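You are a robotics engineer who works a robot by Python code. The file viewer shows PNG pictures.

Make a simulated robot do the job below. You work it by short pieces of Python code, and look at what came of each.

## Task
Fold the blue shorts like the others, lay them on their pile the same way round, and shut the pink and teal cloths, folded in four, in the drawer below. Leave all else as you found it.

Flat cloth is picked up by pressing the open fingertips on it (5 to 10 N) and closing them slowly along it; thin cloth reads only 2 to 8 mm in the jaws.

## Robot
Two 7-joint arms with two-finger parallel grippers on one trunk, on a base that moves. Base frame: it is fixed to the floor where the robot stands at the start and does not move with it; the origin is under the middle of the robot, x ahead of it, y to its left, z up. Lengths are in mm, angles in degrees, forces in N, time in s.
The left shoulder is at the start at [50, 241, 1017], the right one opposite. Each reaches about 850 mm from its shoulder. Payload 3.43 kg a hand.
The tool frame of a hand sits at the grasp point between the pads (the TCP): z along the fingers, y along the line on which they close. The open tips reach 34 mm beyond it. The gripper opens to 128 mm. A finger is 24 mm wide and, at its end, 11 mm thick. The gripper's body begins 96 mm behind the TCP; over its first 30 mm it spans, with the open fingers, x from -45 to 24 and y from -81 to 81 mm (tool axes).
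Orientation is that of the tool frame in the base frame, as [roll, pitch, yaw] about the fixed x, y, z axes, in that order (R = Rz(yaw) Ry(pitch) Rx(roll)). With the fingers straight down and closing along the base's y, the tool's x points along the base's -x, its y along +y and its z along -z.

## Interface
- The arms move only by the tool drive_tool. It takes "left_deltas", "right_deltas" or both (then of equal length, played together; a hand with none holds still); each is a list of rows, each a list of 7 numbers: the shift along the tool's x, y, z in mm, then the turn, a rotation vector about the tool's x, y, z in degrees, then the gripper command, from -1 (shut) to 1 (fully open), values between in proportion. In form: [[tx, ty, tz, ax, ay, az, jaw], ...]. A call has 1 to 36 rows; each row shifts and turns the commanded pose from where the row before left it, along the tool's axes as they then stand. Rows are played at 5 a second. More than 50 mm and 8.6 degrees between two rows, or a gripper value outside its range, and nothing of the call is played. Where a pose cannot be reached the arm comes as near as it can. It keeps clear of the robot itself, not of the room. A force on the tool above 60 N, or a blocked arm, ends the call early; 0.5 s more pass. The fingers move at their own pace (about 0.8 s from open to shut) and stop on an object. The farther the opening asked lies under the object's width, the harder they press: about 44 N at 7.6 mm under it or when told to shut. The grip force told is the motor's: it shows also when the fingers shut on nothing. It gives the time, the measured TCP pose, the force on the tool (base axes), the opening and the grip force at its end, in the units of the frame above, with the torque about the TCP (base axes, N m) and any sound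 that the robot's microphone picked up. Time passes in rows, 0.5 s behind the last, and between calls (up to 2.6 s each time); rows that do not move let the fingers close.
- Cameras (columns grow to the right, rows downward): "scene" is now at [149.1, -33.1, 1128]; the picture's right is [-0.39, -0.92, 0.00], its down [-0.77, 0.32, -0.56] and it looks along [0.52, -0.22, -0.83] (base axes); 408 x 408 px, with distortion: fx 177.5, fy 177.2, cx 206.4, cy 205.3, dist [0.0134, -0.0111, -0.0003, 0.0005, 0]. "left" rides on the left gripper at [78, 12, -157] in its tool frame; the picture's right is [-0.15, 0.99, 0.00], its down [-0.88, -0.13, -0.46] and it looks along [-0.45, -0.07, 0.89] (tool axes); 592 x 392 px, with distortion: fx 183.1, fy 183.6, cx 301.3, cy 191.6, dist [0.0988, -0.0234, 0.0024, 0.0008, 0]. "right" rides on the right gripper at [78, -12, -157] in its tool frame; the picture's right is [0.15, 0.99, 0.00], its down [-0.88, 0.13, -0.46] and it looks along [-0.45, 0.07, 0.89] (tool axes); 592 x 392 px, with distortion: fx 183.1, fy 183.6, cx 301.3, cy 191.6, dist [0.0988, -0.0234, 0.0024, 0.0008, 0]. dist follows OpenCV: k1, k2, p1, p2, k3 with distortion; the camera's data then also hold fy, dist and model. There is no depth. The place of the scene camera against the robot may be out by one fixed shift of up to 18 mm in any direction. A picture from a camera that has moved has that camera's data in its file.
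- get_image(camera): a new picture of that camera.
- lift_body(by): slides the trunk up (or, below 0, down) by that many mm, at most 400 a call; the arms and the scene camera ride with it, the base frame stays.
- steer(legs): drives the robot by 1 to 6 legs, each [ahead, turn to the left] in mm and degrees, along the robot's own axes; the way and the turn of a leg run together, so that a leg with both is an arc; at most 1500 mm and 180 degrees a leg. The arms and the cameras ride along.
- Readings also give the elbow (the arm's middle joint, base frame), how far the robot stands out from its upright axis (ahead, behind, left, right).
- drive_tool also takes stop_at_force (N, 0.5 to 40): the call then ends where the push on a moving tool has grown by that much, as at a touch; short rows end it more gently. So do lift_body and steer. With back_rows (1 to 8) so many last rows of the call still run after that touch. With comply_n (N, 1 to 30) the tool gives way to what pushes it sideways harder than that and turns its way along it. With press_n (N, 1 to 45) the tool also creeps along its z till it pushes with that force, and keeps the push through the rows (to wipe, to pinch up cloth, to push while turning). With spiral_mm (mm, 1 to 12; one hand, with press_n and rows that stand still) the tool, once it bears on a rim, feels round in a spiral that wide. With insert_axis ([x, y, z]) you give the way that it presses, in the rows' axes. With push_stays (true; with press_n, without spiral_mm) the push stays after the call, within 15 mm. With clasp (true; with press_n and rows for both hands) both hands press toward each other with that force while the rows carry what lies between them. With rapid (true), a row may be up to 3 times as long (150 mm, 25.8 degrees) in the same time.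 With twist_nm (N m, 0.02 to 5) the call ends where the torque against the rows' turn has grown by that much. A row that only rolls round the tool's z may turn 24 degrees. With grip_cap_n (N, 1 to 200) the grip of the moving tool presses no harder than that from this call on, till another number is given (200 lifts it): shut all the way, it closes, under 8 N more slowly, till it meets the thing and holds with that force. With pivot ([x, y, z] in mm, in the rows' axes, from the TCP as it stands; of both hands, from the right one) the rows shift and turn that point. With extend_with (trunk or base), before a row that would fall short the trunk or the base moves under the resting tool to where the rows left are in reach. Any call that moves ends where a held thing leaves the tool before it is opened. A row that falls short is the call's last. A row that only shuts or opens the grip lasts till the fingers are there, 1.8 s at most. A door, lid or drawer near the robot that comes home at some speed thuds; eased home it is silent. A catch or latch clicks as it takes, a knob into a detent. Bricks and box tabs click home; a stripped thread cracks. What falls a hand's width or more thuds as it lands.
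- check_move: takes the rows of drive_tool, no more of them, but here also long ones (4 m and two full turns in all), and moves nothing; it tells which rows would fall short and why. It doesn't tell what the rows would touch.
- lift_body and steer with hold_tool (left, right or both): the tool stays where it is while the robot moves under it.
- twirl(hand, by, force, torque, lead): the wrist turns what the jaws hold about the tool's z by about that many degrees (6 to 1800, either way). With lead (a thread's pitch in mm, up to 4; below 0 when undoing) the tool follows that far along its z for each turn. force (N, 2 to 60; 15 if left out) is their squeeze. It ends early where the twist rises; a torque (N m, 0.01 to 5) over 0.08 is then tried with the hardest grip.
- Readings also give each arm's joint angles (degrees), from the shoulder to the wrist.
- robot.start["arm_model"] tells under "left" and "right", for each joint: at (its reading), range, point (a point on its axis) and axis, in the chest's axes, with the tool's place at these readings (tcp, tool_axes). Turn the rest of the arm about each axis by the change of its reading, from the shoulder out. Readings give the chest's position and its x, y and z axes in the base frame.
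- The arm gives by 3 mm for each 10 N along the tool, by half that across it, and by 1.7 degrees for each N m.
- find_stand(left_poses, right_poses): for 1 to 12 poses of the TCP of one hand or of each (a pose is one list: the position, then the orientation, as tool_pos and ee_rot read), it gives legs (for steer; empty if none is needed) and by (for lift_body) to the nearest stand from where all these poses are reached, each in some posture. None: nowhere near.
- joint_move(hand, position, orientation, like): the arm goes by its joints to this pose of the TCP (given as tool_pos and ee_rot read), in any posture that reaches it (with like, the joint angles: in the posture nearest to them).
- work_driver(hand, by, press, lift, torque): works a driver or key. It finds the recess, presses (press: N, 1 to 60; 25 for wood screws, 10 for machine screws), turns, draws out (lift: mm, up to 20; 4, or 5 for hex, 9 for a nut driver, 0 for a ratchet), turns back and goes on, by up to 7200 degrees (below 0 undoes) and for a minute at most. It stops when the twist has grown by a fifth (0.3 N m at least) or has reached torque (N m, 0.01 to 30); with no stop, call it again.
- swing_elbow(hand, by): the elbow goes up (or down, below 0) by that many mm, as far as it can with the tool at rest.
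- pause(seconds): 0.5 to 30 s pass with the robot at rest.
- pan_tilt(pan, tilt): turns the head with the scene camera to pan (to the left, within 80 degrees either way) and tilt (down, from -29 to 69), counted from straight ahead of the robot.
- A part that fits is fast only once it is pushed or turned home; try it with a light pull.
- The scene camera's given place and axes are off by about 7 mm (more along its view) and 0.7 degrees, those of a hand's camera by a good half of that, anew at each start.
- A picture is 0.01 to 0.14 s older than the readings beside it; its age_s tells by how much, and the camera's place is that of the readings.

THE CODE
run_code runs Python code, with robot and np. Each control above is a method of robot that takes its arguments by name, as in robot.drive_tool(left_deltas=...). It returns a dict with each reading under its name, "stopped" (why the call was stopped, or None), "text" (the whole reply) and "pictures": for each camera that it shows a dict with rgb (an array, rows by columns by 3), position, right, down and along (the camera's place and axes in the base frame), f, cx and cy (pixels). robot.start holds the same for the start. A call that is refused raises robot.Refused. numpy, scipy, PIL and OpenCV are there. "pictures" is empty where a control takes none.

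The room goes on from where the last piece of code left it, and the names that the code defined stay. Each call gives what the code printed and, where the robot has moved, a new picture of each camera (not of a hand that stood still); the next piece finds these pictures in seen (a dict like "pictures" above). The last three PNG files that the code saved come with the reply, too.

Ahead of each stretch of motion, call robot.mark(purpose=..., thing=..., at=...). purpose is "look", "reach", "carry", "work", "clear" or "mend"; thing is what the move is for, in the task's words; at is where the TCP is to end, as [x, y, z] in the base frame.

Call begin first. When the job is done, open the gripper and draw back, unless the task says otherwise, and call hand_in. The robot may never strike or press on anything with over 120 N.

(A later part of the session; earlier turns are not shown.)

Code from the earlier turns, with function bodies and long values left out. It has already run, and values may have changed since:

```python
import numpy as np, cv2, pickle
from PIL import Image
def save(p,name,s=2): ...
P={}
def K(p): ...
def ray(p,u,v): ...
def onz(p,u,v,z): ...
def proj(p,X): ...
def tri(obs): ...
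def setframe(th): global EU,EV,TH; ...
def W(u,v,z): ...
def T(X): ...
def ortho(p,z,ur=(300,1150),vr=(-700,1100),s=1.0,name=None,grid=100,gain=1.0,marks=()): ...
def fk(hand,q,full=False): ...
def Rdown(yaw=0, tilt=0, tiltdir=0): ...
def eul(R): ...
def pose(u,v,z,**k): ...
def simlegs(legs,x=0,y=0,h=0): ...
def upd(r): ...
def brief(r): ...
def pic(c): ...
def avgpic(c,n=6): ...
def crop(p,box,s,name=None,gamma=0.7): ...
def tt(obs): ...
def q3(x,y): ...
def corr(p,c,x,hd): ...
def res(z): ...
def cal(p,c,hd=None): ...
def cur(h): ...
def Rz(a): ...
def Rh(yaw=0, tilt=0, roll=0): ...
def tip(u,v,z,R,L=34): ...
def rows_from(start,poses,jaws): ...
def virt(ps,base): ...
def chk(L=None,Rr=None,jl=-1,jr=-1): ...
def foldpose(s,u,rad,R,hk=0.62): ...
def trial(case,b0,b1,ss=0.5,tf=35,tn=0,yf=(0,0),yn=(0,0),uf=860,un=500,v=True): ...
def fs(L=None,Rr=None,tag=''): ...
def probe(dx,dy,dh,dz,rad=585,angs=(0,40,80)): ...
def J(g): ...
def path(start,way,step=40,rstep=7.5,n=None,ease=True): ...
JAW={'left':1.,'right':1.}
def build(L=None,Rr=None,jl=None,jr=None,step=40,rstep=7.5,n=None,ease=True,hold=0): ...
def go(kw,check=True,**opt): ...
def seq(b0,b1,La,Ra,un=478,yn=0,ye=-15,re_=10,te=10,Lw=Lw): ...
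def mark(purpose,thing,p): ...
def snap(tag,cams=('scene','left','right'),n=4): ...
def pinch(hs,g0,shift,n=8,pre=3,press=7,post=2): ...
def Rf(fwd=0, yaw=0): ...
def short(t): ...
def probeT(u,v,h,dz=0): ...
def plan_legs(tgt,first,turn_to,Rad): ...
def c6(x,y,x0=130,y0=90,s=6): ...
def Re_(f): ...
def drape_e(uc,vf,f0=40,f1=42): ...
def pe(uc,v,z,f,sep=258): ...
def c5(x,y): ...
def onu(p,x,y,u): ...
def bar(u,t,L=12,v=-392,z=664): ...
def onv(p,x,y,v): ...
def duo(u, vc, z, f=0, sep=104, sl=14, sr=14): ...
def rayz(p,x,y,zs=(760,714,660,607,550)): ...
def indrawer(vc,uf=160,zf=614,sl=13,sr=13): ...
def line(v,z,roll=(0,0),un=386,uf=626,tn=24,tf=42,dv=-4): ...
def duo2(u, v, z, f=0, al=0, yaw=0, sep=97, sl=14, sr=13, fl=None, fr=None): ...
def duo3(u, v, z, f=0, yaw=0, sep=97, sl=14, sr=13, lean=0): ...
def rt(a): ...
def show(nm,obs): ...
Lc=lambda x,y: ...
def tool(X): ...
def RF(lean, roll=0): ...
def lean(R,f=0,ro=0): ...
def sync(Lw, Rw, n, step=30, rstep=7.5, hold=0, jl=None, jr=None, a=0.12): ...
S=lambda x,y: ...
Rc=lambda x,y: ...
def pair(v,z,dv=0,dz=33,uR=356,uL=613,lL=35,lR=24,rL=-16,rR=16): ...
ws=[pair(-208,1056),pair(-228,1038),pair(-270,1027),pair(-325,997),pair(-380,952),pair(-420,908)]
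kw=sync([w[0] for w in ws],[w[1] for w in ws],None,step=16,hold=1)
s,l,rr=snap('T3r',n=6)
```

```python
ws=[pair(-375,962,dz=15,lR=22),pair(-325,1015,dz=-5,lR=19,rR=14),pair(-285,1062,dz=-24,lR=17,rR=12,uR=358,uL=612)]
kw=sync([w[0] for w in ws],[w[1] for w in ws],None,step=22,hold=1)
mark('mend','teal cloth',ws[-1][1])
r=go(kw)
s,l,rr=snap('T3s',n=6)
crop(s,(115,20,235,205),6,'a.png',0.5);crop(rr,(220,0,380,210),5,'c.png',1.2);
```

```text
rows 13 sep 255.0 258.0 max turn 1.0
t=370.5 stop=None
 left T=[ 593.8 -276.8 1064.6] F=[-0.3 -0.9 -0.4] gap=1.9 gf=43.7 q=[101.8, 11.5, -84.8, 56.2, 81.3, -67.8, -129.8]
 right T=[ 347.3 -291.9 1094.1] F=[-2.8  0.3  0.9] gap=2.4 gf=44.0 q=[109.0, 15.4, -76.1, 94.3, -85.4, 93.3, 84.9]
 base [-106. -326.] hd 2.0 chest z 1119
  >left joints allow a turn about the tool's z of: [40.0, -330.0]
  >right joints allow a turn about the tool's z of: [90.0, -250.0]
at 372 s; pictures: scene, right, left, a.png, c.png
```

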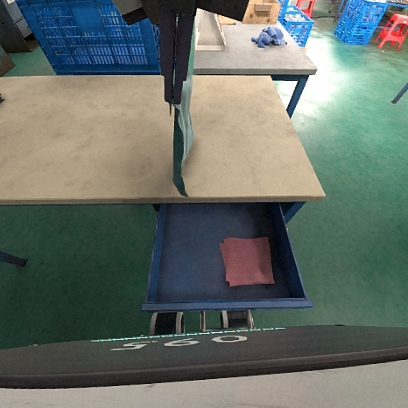

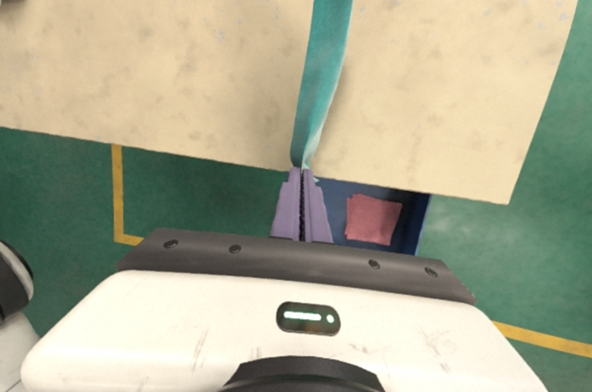

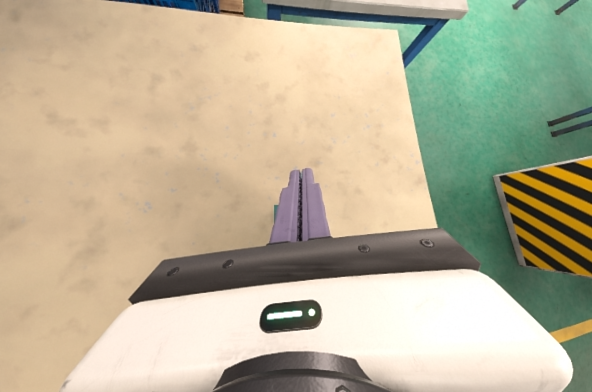

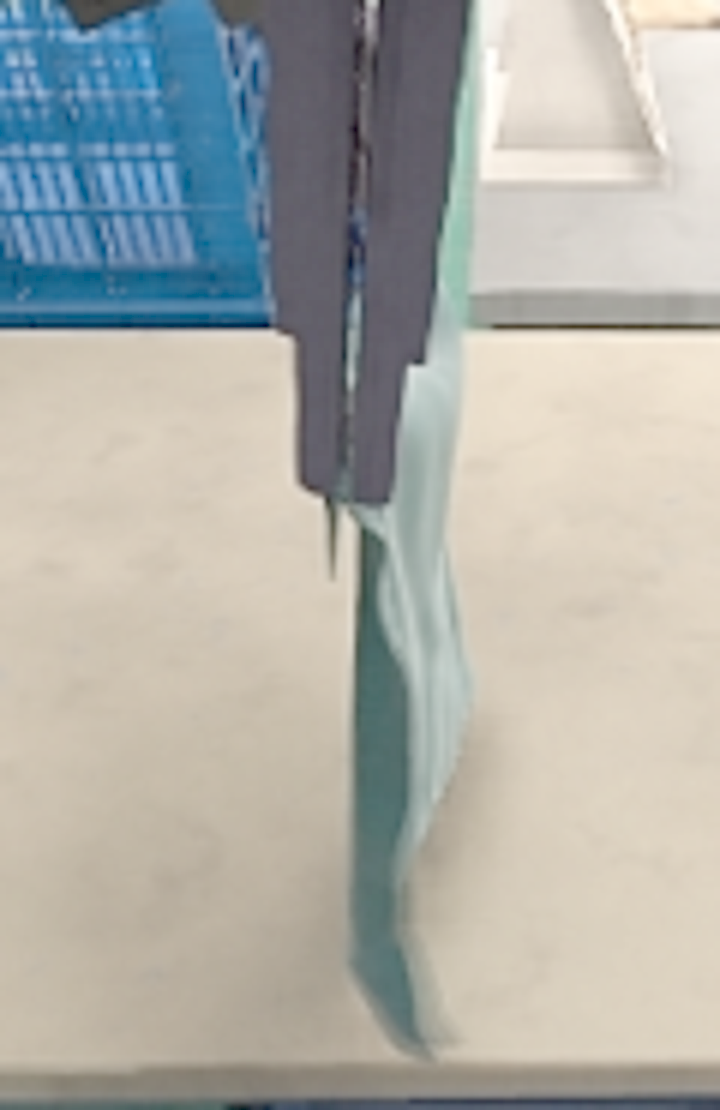

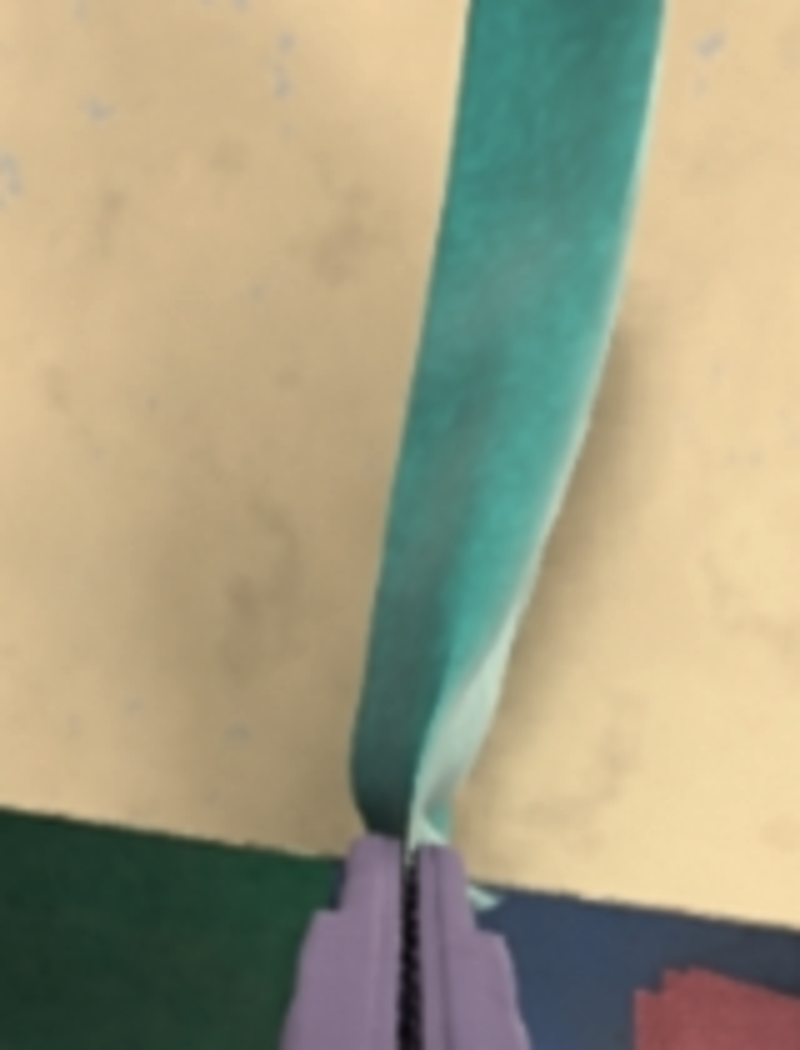

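```python
s,l,rr=snap('T3t',n=10)
crop(s,(155,100,215,205),10,'a.png',0.5);crop(rr,(280,130,340,200),12,'c.png',1.0);crop(l,(255,180,305,250),10,'b.png',0.8)
for nm,p in(('s',s),('l',l),('r',rr)): print(nm,T(p['position']).round(0))
```

```text
s [  55. -331. 1209.]
l [ 569. -240. 1235.]
r [ 376. -317. 1265.]
at 372 s; pictures: a.png, c.png, b.png
```

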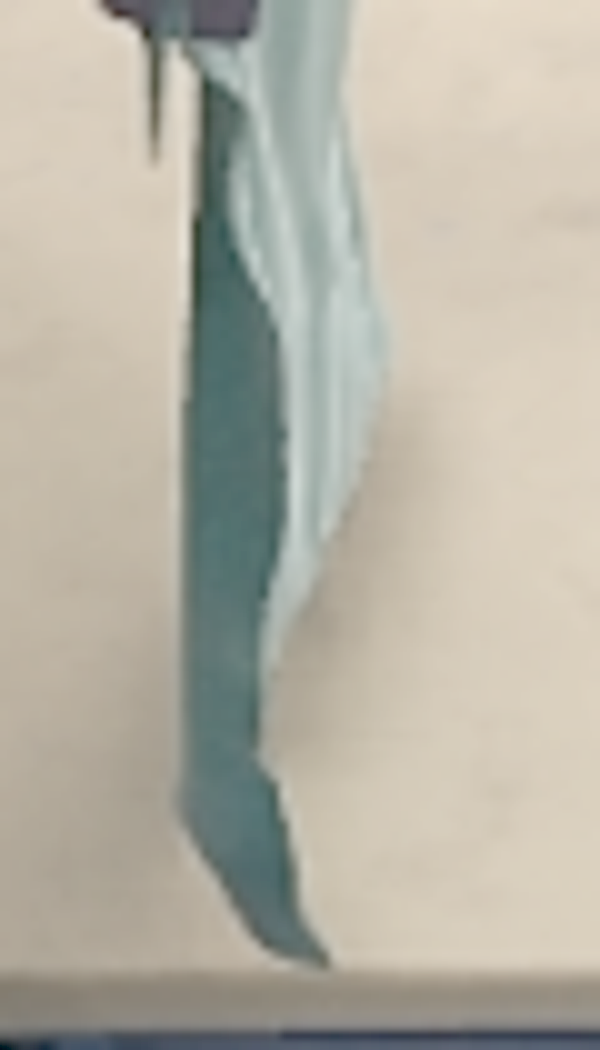

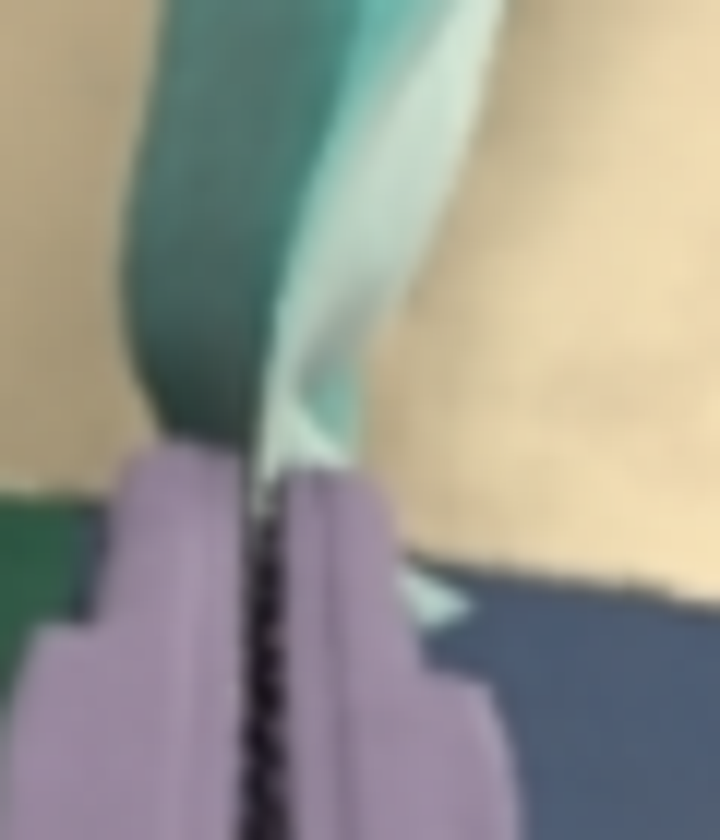

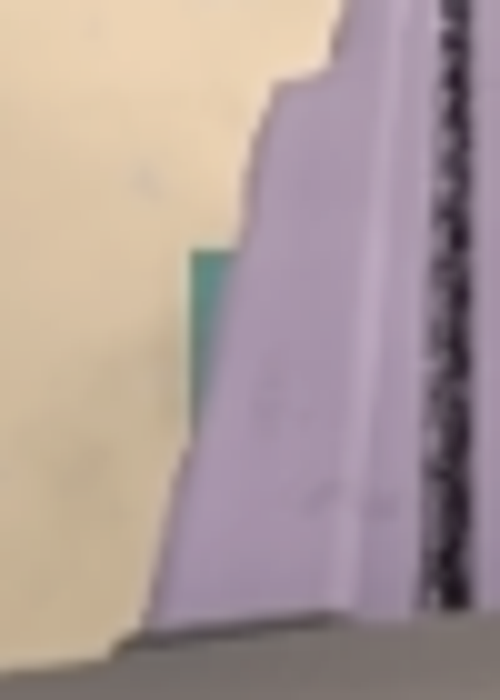

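```python
S=lambda x,y:(s,*c6(x,y,155,100,10));Rc=lambda x,y:(rr,*c6(x,y,280,130,12));Lc=lambda x,y:(l,*c6(x,y,255,180,10))
print('near',tt([S(330,967),Rc(473,605)]))
print('far',T(onz(*Lc(192,250),794)).round(0))
for z in (796,810,825): print(z,'left kink',T(onz(*S(176,805),z)).round(0),'mid',T(onz(*S(255,935),z)).round(0),'right',T(onz(*S(390,350),z)).round(0),T(onz(*S(265,690),z)).round(0))
# how the lower half lay last time
l0,r0,s0=P['lT3r'],P['rT3r'],P['sT3r']
a=ortho(s0,794,(300,680),(-470,-200),2.5,None,50,gain=1.3);b=ortho(l0,794,(300,680),(-470,-200),2.5,None,50);c=ortho(r0,794,(300,680),(-470,-200),2.5,None,50)
Image.fromarray(np.hstack([a,b,c])).save('o5.png')
```

```text
near (array([ 331.5, -292.4,  816. ]), [[0.1, -0.0], [-0.1, -0.0]])
far [ 607. -265.  794.]
796 left kink [ 406. -242.  796.] mid [ 357. -268.  796.] right [ 621. -303.  796.] [ 453. -266.  796.]
810 left kink [ 394. -245.  810.] mid [ 347. -270.  810.] right [ 602. -304.  810.] [ 439. -268.  810.]
825 left kink [ 381. -248.  825.] mid [ 336. -273.  825.] right [ 582. -305.  825.] [ 425. -271.  825.]
at 372 s; pictures: none, as the robot has not moved
```

View /workdir/runs/start0/o5.png

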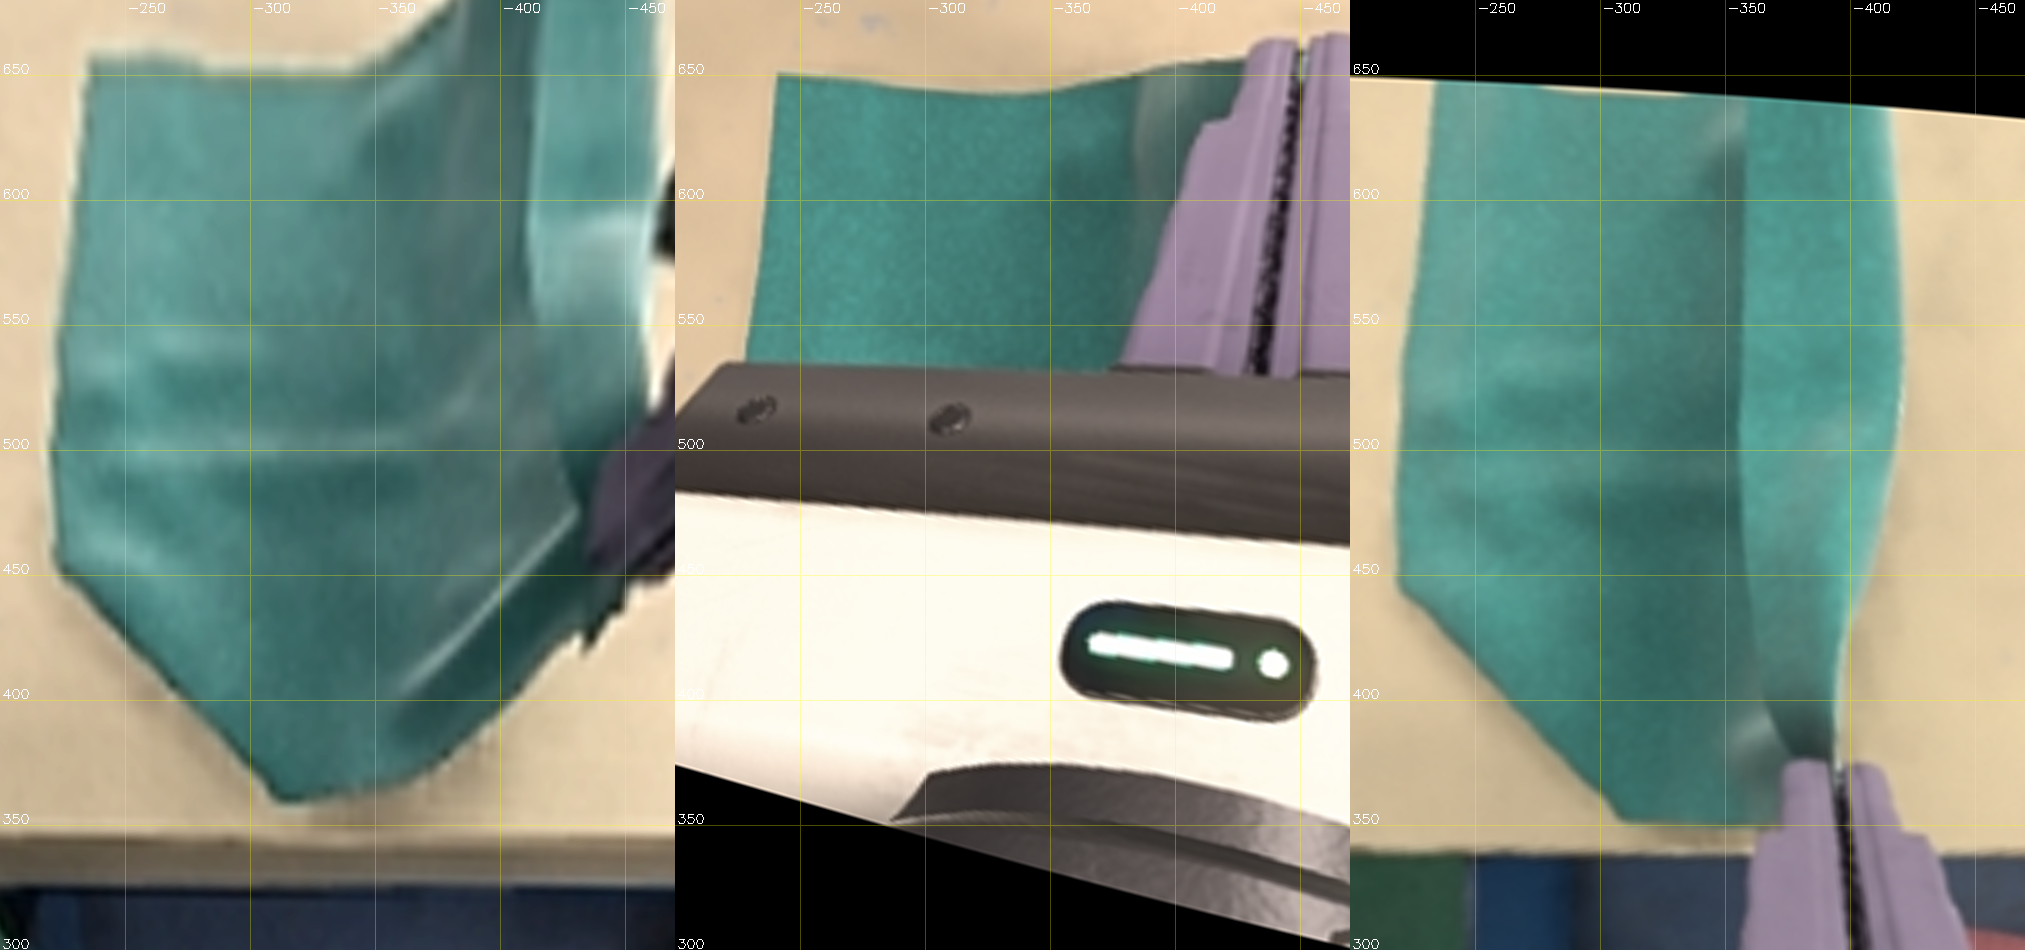

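```python
ws=[pair(-290,1060,dz=-24,uR=328,uL=582,lL=34,lR=17,rR=12),pair(-300,1045,dz=-18,uR=320,uL=575,lL=33,lR=17,rR=13),pair(-322,1012,dz=-4,uR=320,uL=576,lL=33,lR=18,rR=14)]
kw=sync([w[0] for w in ws],[w[1] for w in ws],None,step=12,hold=0)
mark('work','teal cloth',ws[-1][1])
r=go(kw)
s,l,rr=snap('T3u',n=6)
crop(s,(135,90,235,225),8,'a.png',0.5);crop(rr,(220,0,380,230),5,'c.png',1.2);
```

```text
rows 10 sep 255.0 257.0 max turn 0.5
t=374.3 stop=None
 left T=[ 557.8 -314.3 1034.8] F=[-0.2 -2.1 -2.1] gap=1.9 gf=43.8 q=[99.9, 11.8, -86.1, 66.9, 77.1, -68.0, -118.8]
 right T=[ 310.1 -330.3 1043.3] F=[-1.2  1.1  0.4] gap=2.4 gf=44.0 q=[103.9, 26.2, -77.0, 113.9, -89.4, 88.8, 93.4]
 base [-106. -326.] hd 2.0 chest z 1119
  >left joints allow a turn about the tool's z of: [50.0, -320.0]
  >right joints allow a turn about the tool's z of: [80.0, -260.0]
at 375 s; pictures: scene, right, left, a.png, c.png
```

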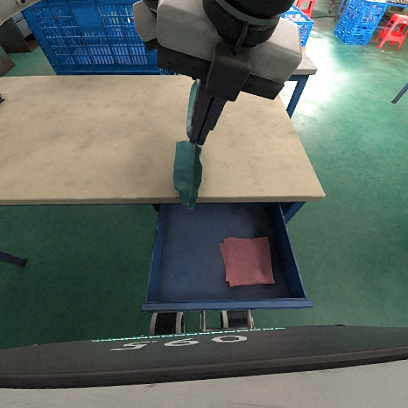

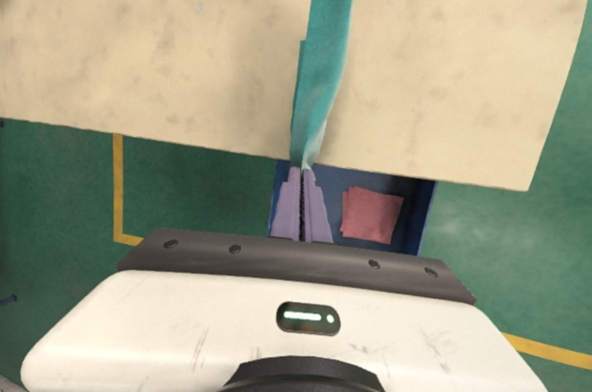

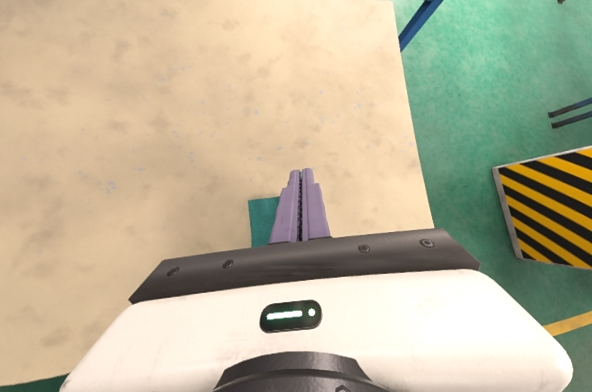

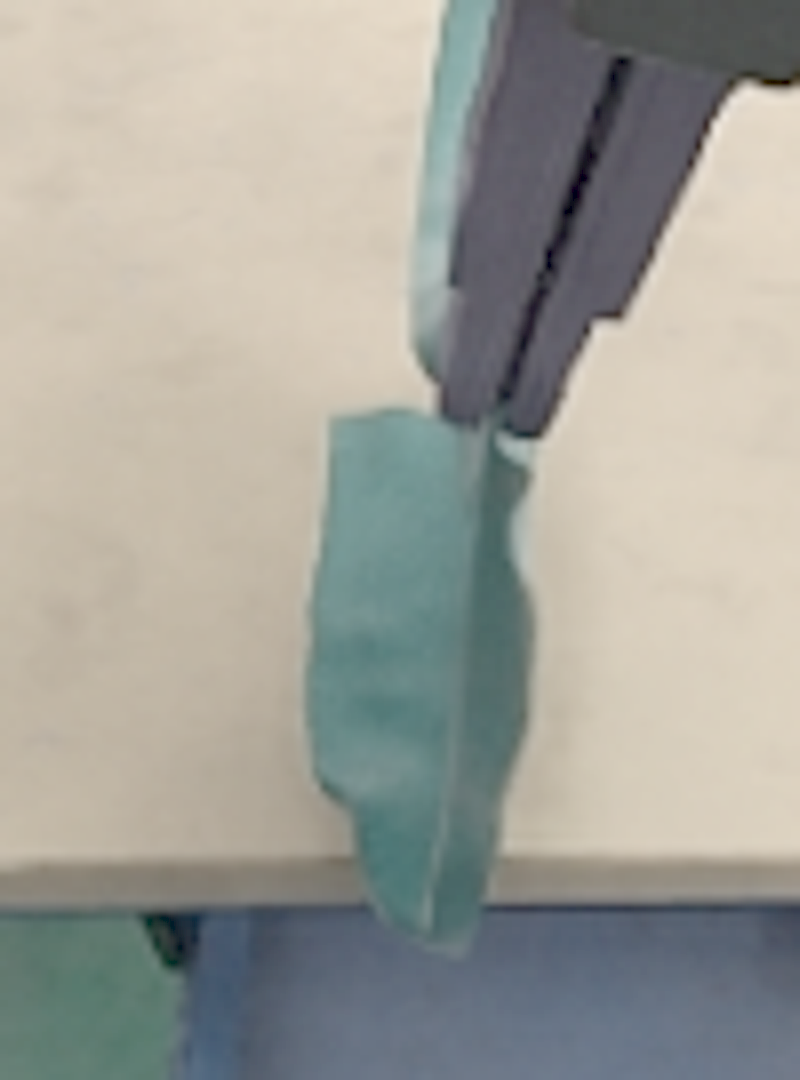

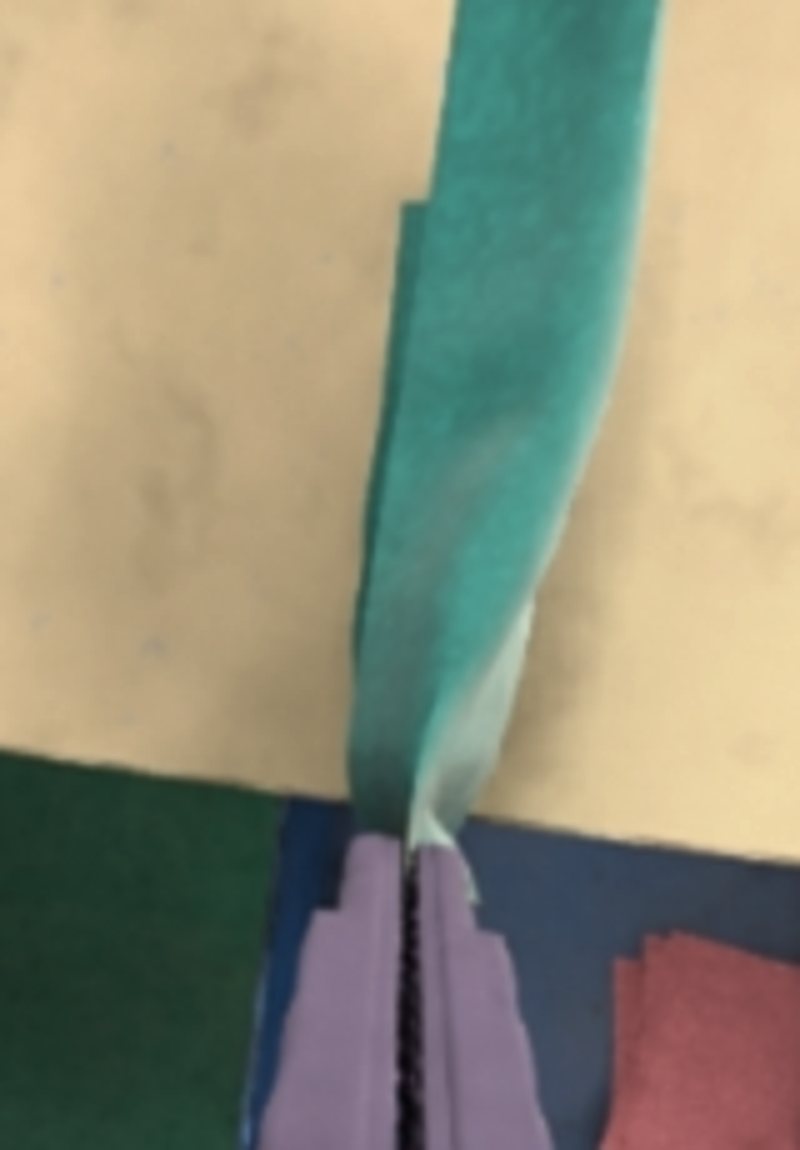

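```python
print('far corner',T(onz(l,249,200.5,794)).round(0))
ws=[pair(-368,1002,dz=8,uR=324,uL=581,lL=34,lR=19,rR=15),pair(-405,980,dz=16,uR=343,uL=600,lL=36,lR=21,rL=-18),pair(-440,942,dz=18,uR=352,uL=609,lL=37,lR=22,rL=-19,rR=17),pair(-458,910,dz=18,uR=351,uL=608,lL=37,lR=22,rL=-20,rR=17)]
kw=sync([w[0] for w in ws],[w[1] for w in ws],None,step=14,hold=0)
r=go(kw)
s,l,rr=snap('T3v',n=6)
crop(s,(155,80,275,215),8,'a.png',0.5)
a=ortho(s,794,(280,680),(-490,-220),2.5,None,50,gain=1.3);b=ortho(l,794,(280,680),(-490,-220),2.5,None,50);c=ortho(rr,794,(280,680),(-490,-220),2.5,None,50)
Image.fromarray(np.hstack([a,b,c])).resize((1620,800)).save('o6.png')
```

```text
far corner [ 579. -250.  794.]
rows 17 sep 256.0 258.0 max turn 0.7
t=378.9 stop=None
 left T=[ 587.4 -448.7  954.1] F=[-1.1 -2.2 -0.4] gap=1.9 gf=44.0 q=[91.4, -14.0, -89.4, 37.2, 70.6, -54.8, -117.5]
 right T=[ 338.4 -467.1  939.8] F=[-1.4 -0.3  0.6] gap=2.4 gf=44.4 q=[88.7, 56.8, -81.8, 128.3, -103.2, 74.6, 78.3]
 base [-106. -326.] hd 2.0 chest z 1118
  >left joints allow a turn about the tool's z of: [50.0, -290.0]
  >right joints allow a turn about the tool's z of: [90.0, -250.0]
at 379 s; pictures: scene, right, left, a.png, o6.png
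```

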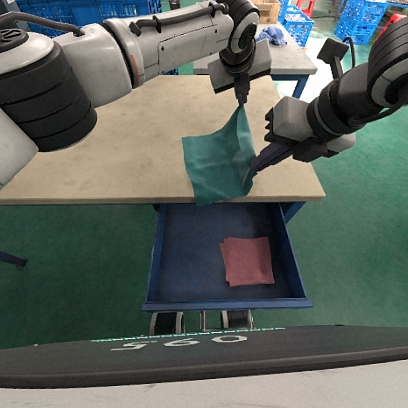

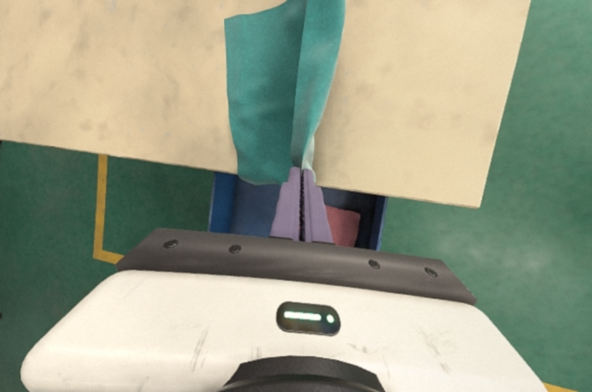

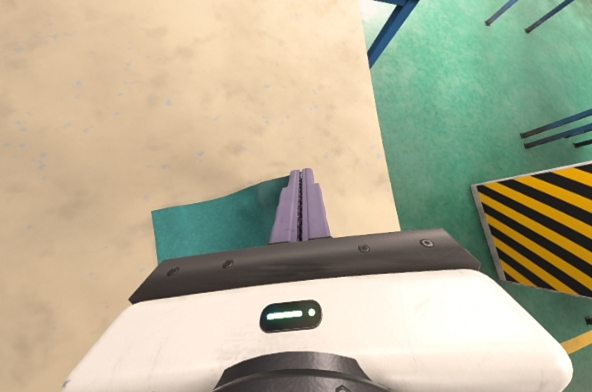

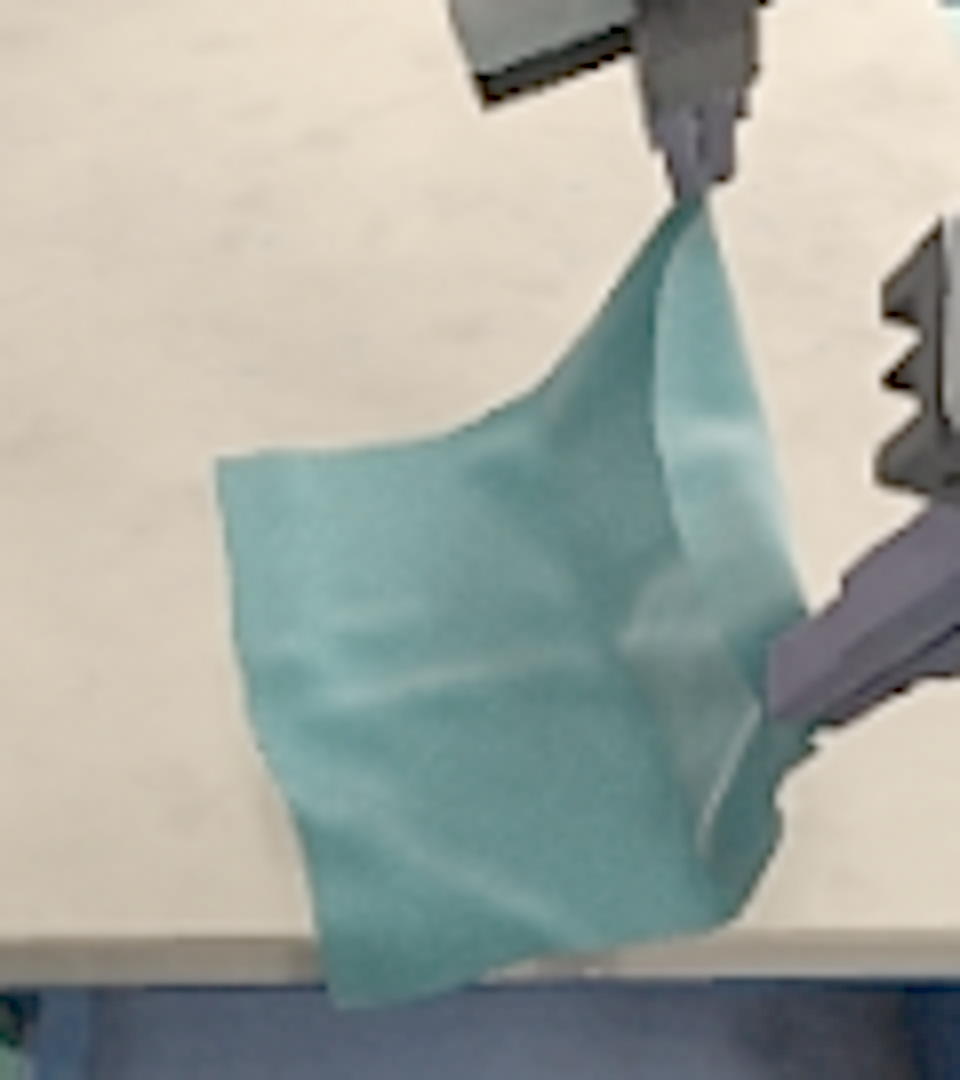

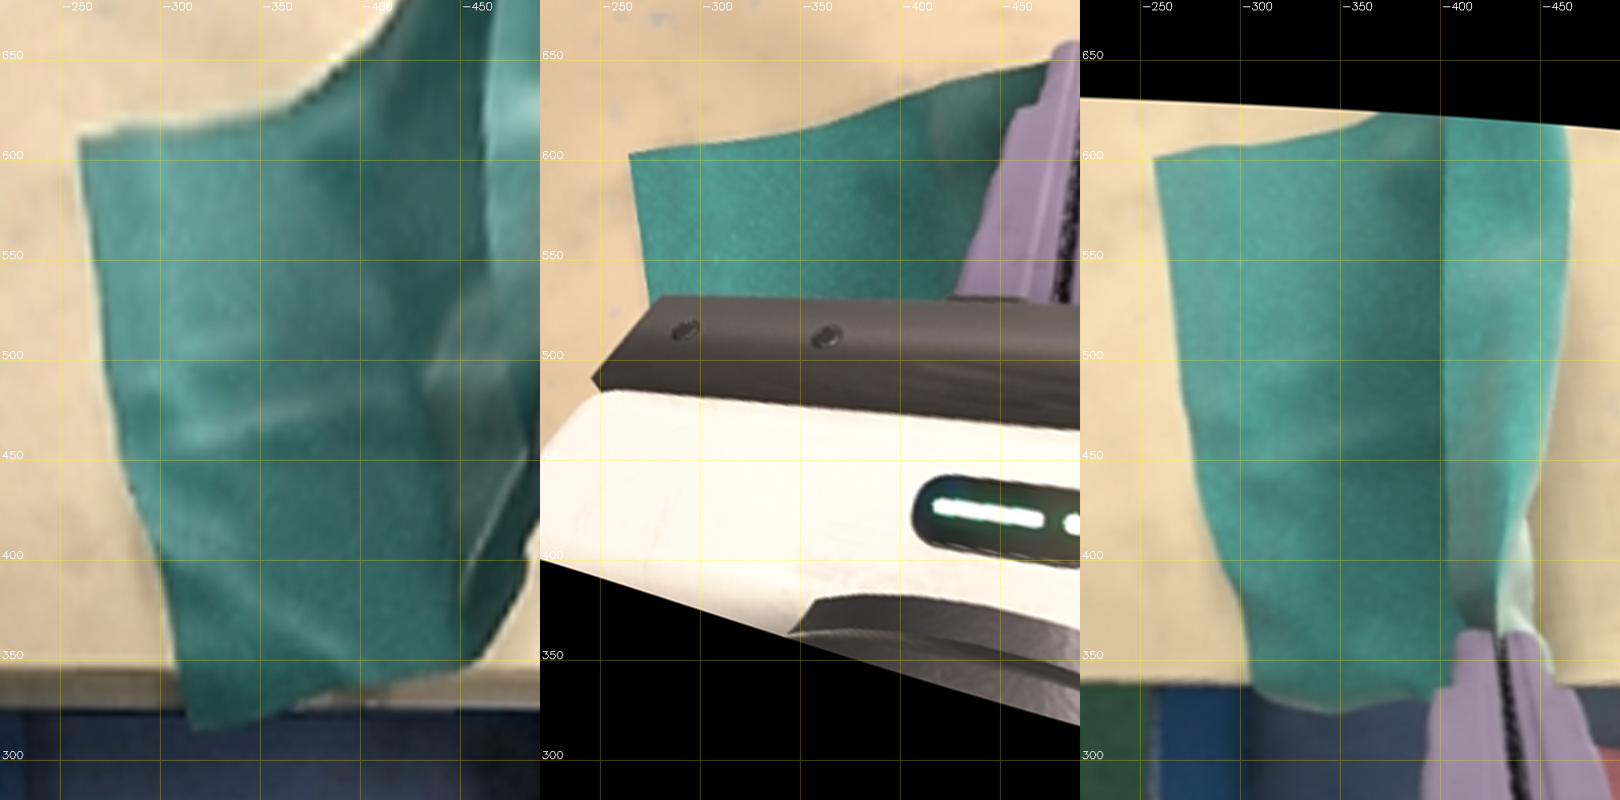

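```python
def RFy(l,ro,yaw): return Rz(yaw)@RF(l,ro)
Lw=[tip(606,-412,926,RFy(36,-20,3)),tip(596,-349,908,RFy(35,-21,7)),tip(590,-309,872,RFy(34,-23,9)),tip(586,-288,836,RFy(33,-25,9))]
Rw=[tip(352,-445,897,RFy(21,15,3)),tip(346,-406,881,RFy(19,12,7)),tip(341,-377,854,RFy(17,9,9)),tip(339,-362,828,RFy(16,7,9))]
kw=sync(Lw,Rw,None,step=15,hold=0)
mark('work','teal cloth',Lw[-1])
r=go(kw)
if r is not None:
    s,l,rr=snap('T3w',n=6)
    crop(s,(155,100,275,215),8,'a.png',0.5)
    a=ortho(s,794,(280,680),(-490,-220),2.5,None,50,gain=1.3);b=ortho(l,794,(280,680),(-490,-220),2.5,None,50);c=ortho(rr,794,(280,680),(-490,-220),2.5,None,50)
    Image.fromarray(np.hstack([a,b,c])).resize((1620,800)).save('o7.png')
```

```text
rows 18 sep 257.0 259.0 max turn 1.1
t=383.1 stop=None
 left T=[ 566.2 -278.7  860. ] F=[ 0.4 -2.4 -1.1] gap=1.9 gf=43.6 q=[84.0, 19.6, -95.4, 73.6, 61.8, -47.0, -99.3]
 right T=[ 329.7 -367.4  861.3] F=[-2.2 -0.9  1.5] gap=2.4 gf=43.7 q=[84.8, 31.7, -90.7, 116.0, -109.8, 78.3, 79.8]
 base [-106. -326.] hd 2.0 chest z 1119
  >left joints allow a turn about the tool's z of: [80.0, -320.0]
  >right joints allow a turn about the tool's z of: [110.0, -250.0]
at 383 s; pictures: scene, right, left, a.png, o7.png
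```

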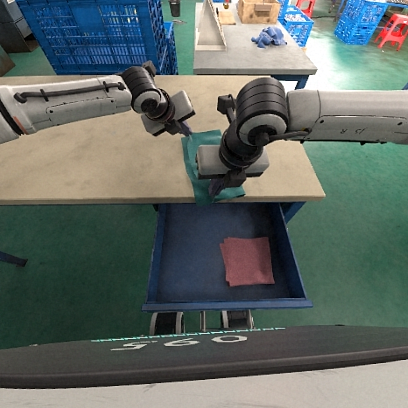

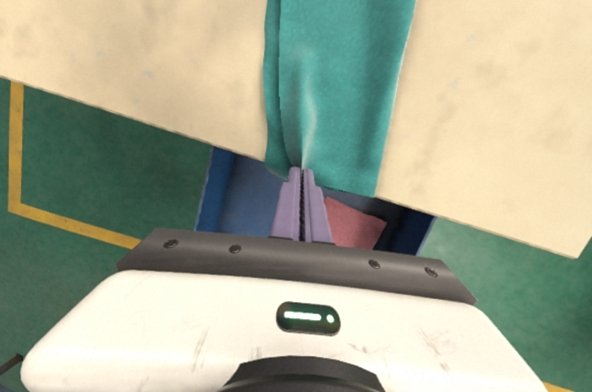

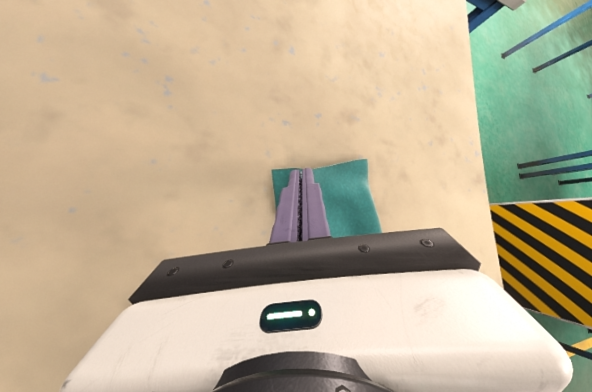

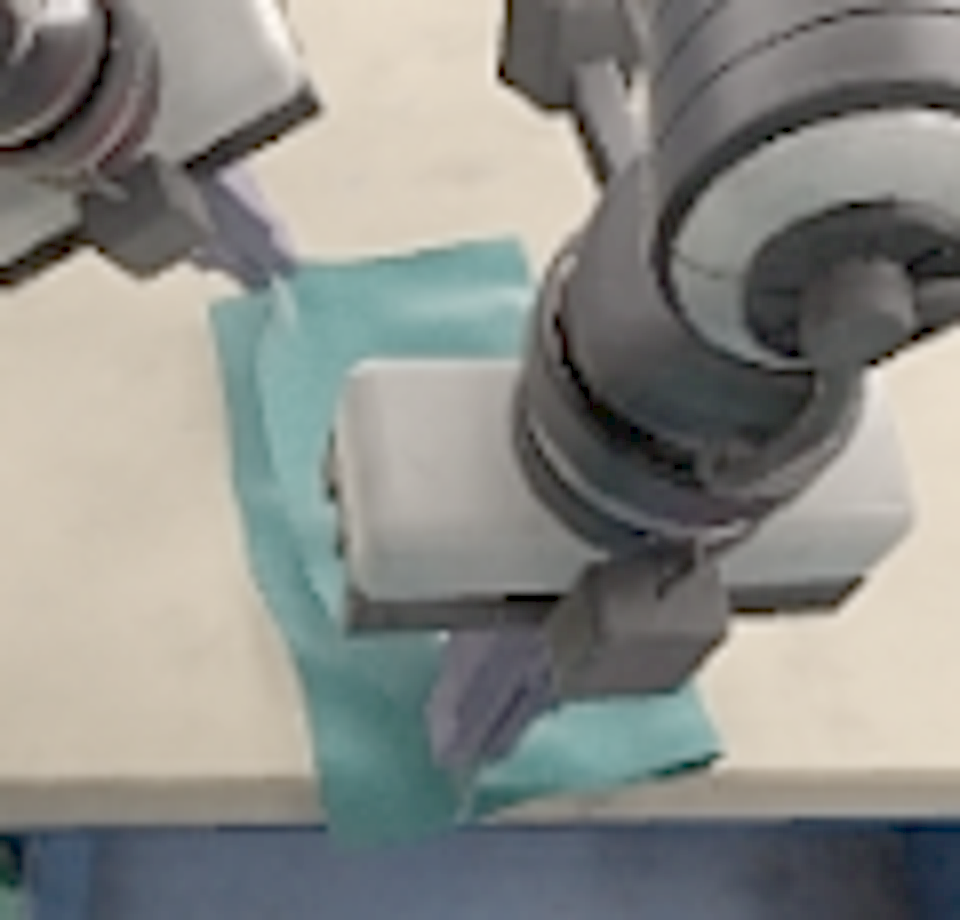

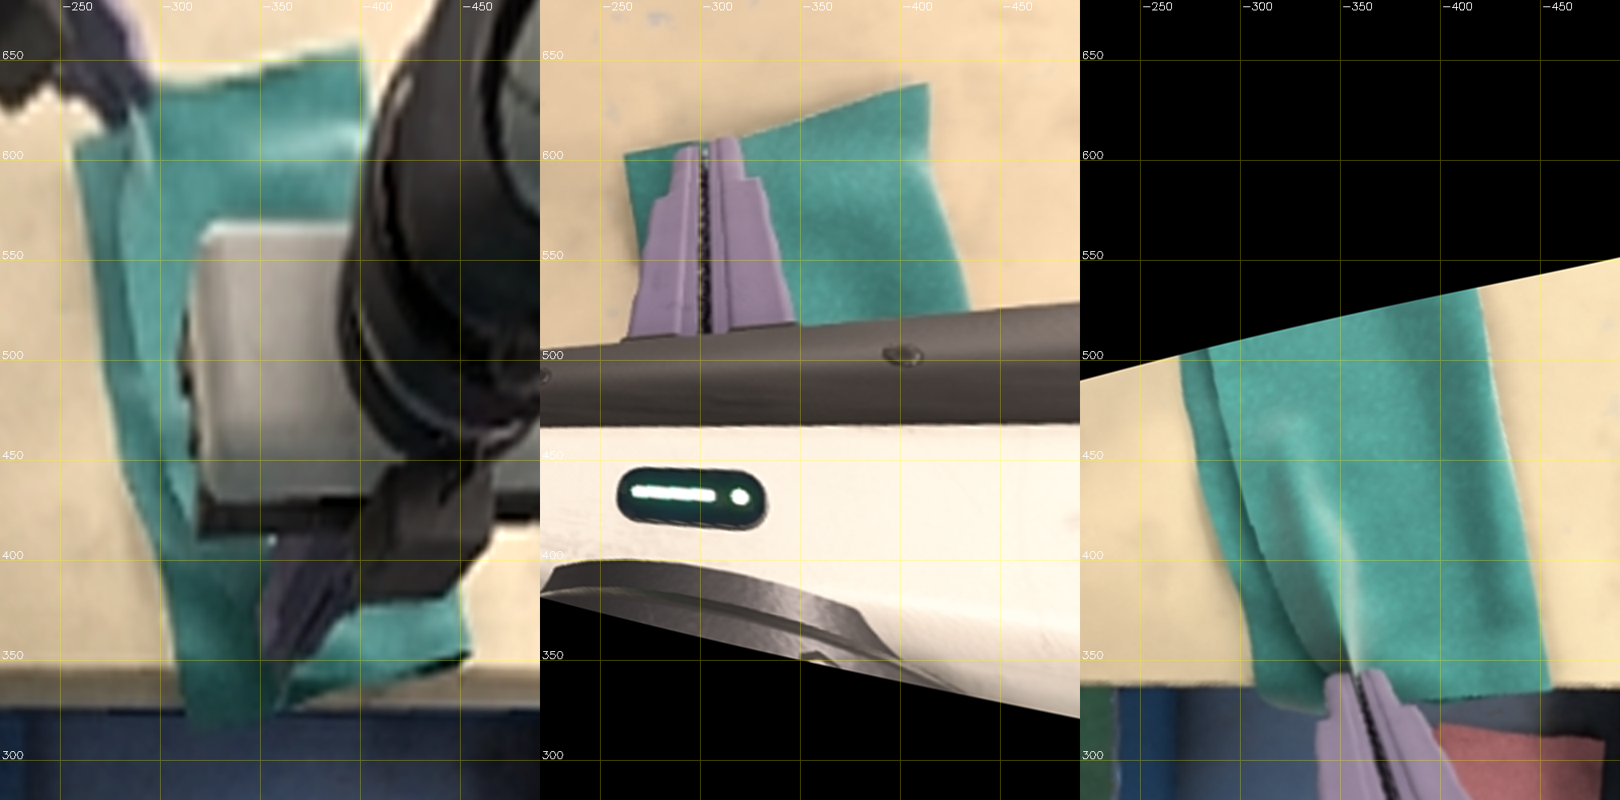

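```python
Lf=tip(585,-280,814,RFy(33,-25,9));Rf_=tip(337,-353,817,RFy(16,18,9))
kw=sync([Lf],[Rf_],5)
jl,jr=J(26),J(40)
yR=Rf_[1][:,1];sg=np.sign((T(yR)-T(np.zeros(3)))[1])   # tool y sign toward +v
kw['left_deltas']+=[[0]*6+[jl]]*4
kw['right_deltas']+=[[0,0,0,0,0,0,J(14)],[0,sg*4,0,0,0,0,J(28)],[0,sg*7,0,0,0,0,jr],[0,sg*6,0,0,0,0,jr]]
mark('work','teal cloth',Lf)
r=go(kw)
hv=duo3(467,-360,858,0,9,sep=100)
Lw=[tip(580,-268,850,RFy(30,-22,12)),tip(530,-270,885,lean(Rh(-125,0),14,-18)),hv[0]]
Rw=[tip(338,-345,850,RFy(15,16,12)),tip(400,-420,885,lean(Rh(-125,0),8,15)),hv[1]]
JAW['left']=J(62);JAW['right']=J(62)
kw=sync(Lw,Rw,None,step=30,rstep=7.5)
n=len(kw['left_deltas'])
for h,j0 in(('left_deltas',jl),('right_deltas',jr)):
    for i in range(n): kw[h][i][6]=float(np.interp(i,[3,9],[j0,J(62)]))
mark('reach','teal cloth',hv[1])
r=go(kw)
s,l,rr=snap('T3x',n=8)
a=ortho(s,795,(280,680),(-490,-220),2.5,None,50,gain=1.3);b=ortho(l,795,(280,680),(-490,-220),2.5,None,50);c=ortho(rr,795,(280,680),(-490,-220),2.5,None,50)
Image.fromarray(np.hstack([a,b,c])).resize((1920,948)).save('o8.png')
crop(s,(155,100,275,215),8,'a.png',0.5);
```

```text
rows 5 sep 259.0 259.0 max turn 2.4
t=385.9 stop=None
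 left T=[ 564.6 -272.3  842.8] F=[-0.4 -2.7  3.1] gap=25.7 gf=0.2 q=[82.2, 20.3, -96.0, 73.9, 59.1, -45.5, -97.9]
 right T=[ 327.1 -348.1  853.3] F=[-2.6 -1.5  0.5] gap=40.3 gf=0.0 q=[79.7, 35.3, -88.2, 116.6, -110.7, 69.0, 78.5]
 base [-106. -326.] hd 2.0 chest z 1119
  >left joints allow a turn about the tool's z of: [80.0, -320.0]
  >right joints allow a turn about the tool's z of: [130.0, -260.0]
rows 17 sep 100.0 256.0 max turn 6.8
t=389.9 stop=None
 left T=[ 458.  -302.   889.2] F=[ 0.4 -0.7 -0.9] gap=61.9 gf=0.0 q=[87.6, 12.0, -86.4, 63.8, 94.0, -80.4, -31.9]
 right T=[ 476.1 -416.5  890.7] F=[-2.1 -0.3  2. ] gap=62.4 gf=0.0 q=[86.9, 22.0, -84.2, 62.8, -83.9, 85.8, -56.9]
 base [-106. -326.] hd 2.0 chest z 1122
  >left joints allow a turn about the tool's z of: [140.0, -200.0]
  >right joints allow a turn about the tool's z of: [230.0, -110.0]
at 390 s; pictures: scene, right, left, o8.png, a.png
```

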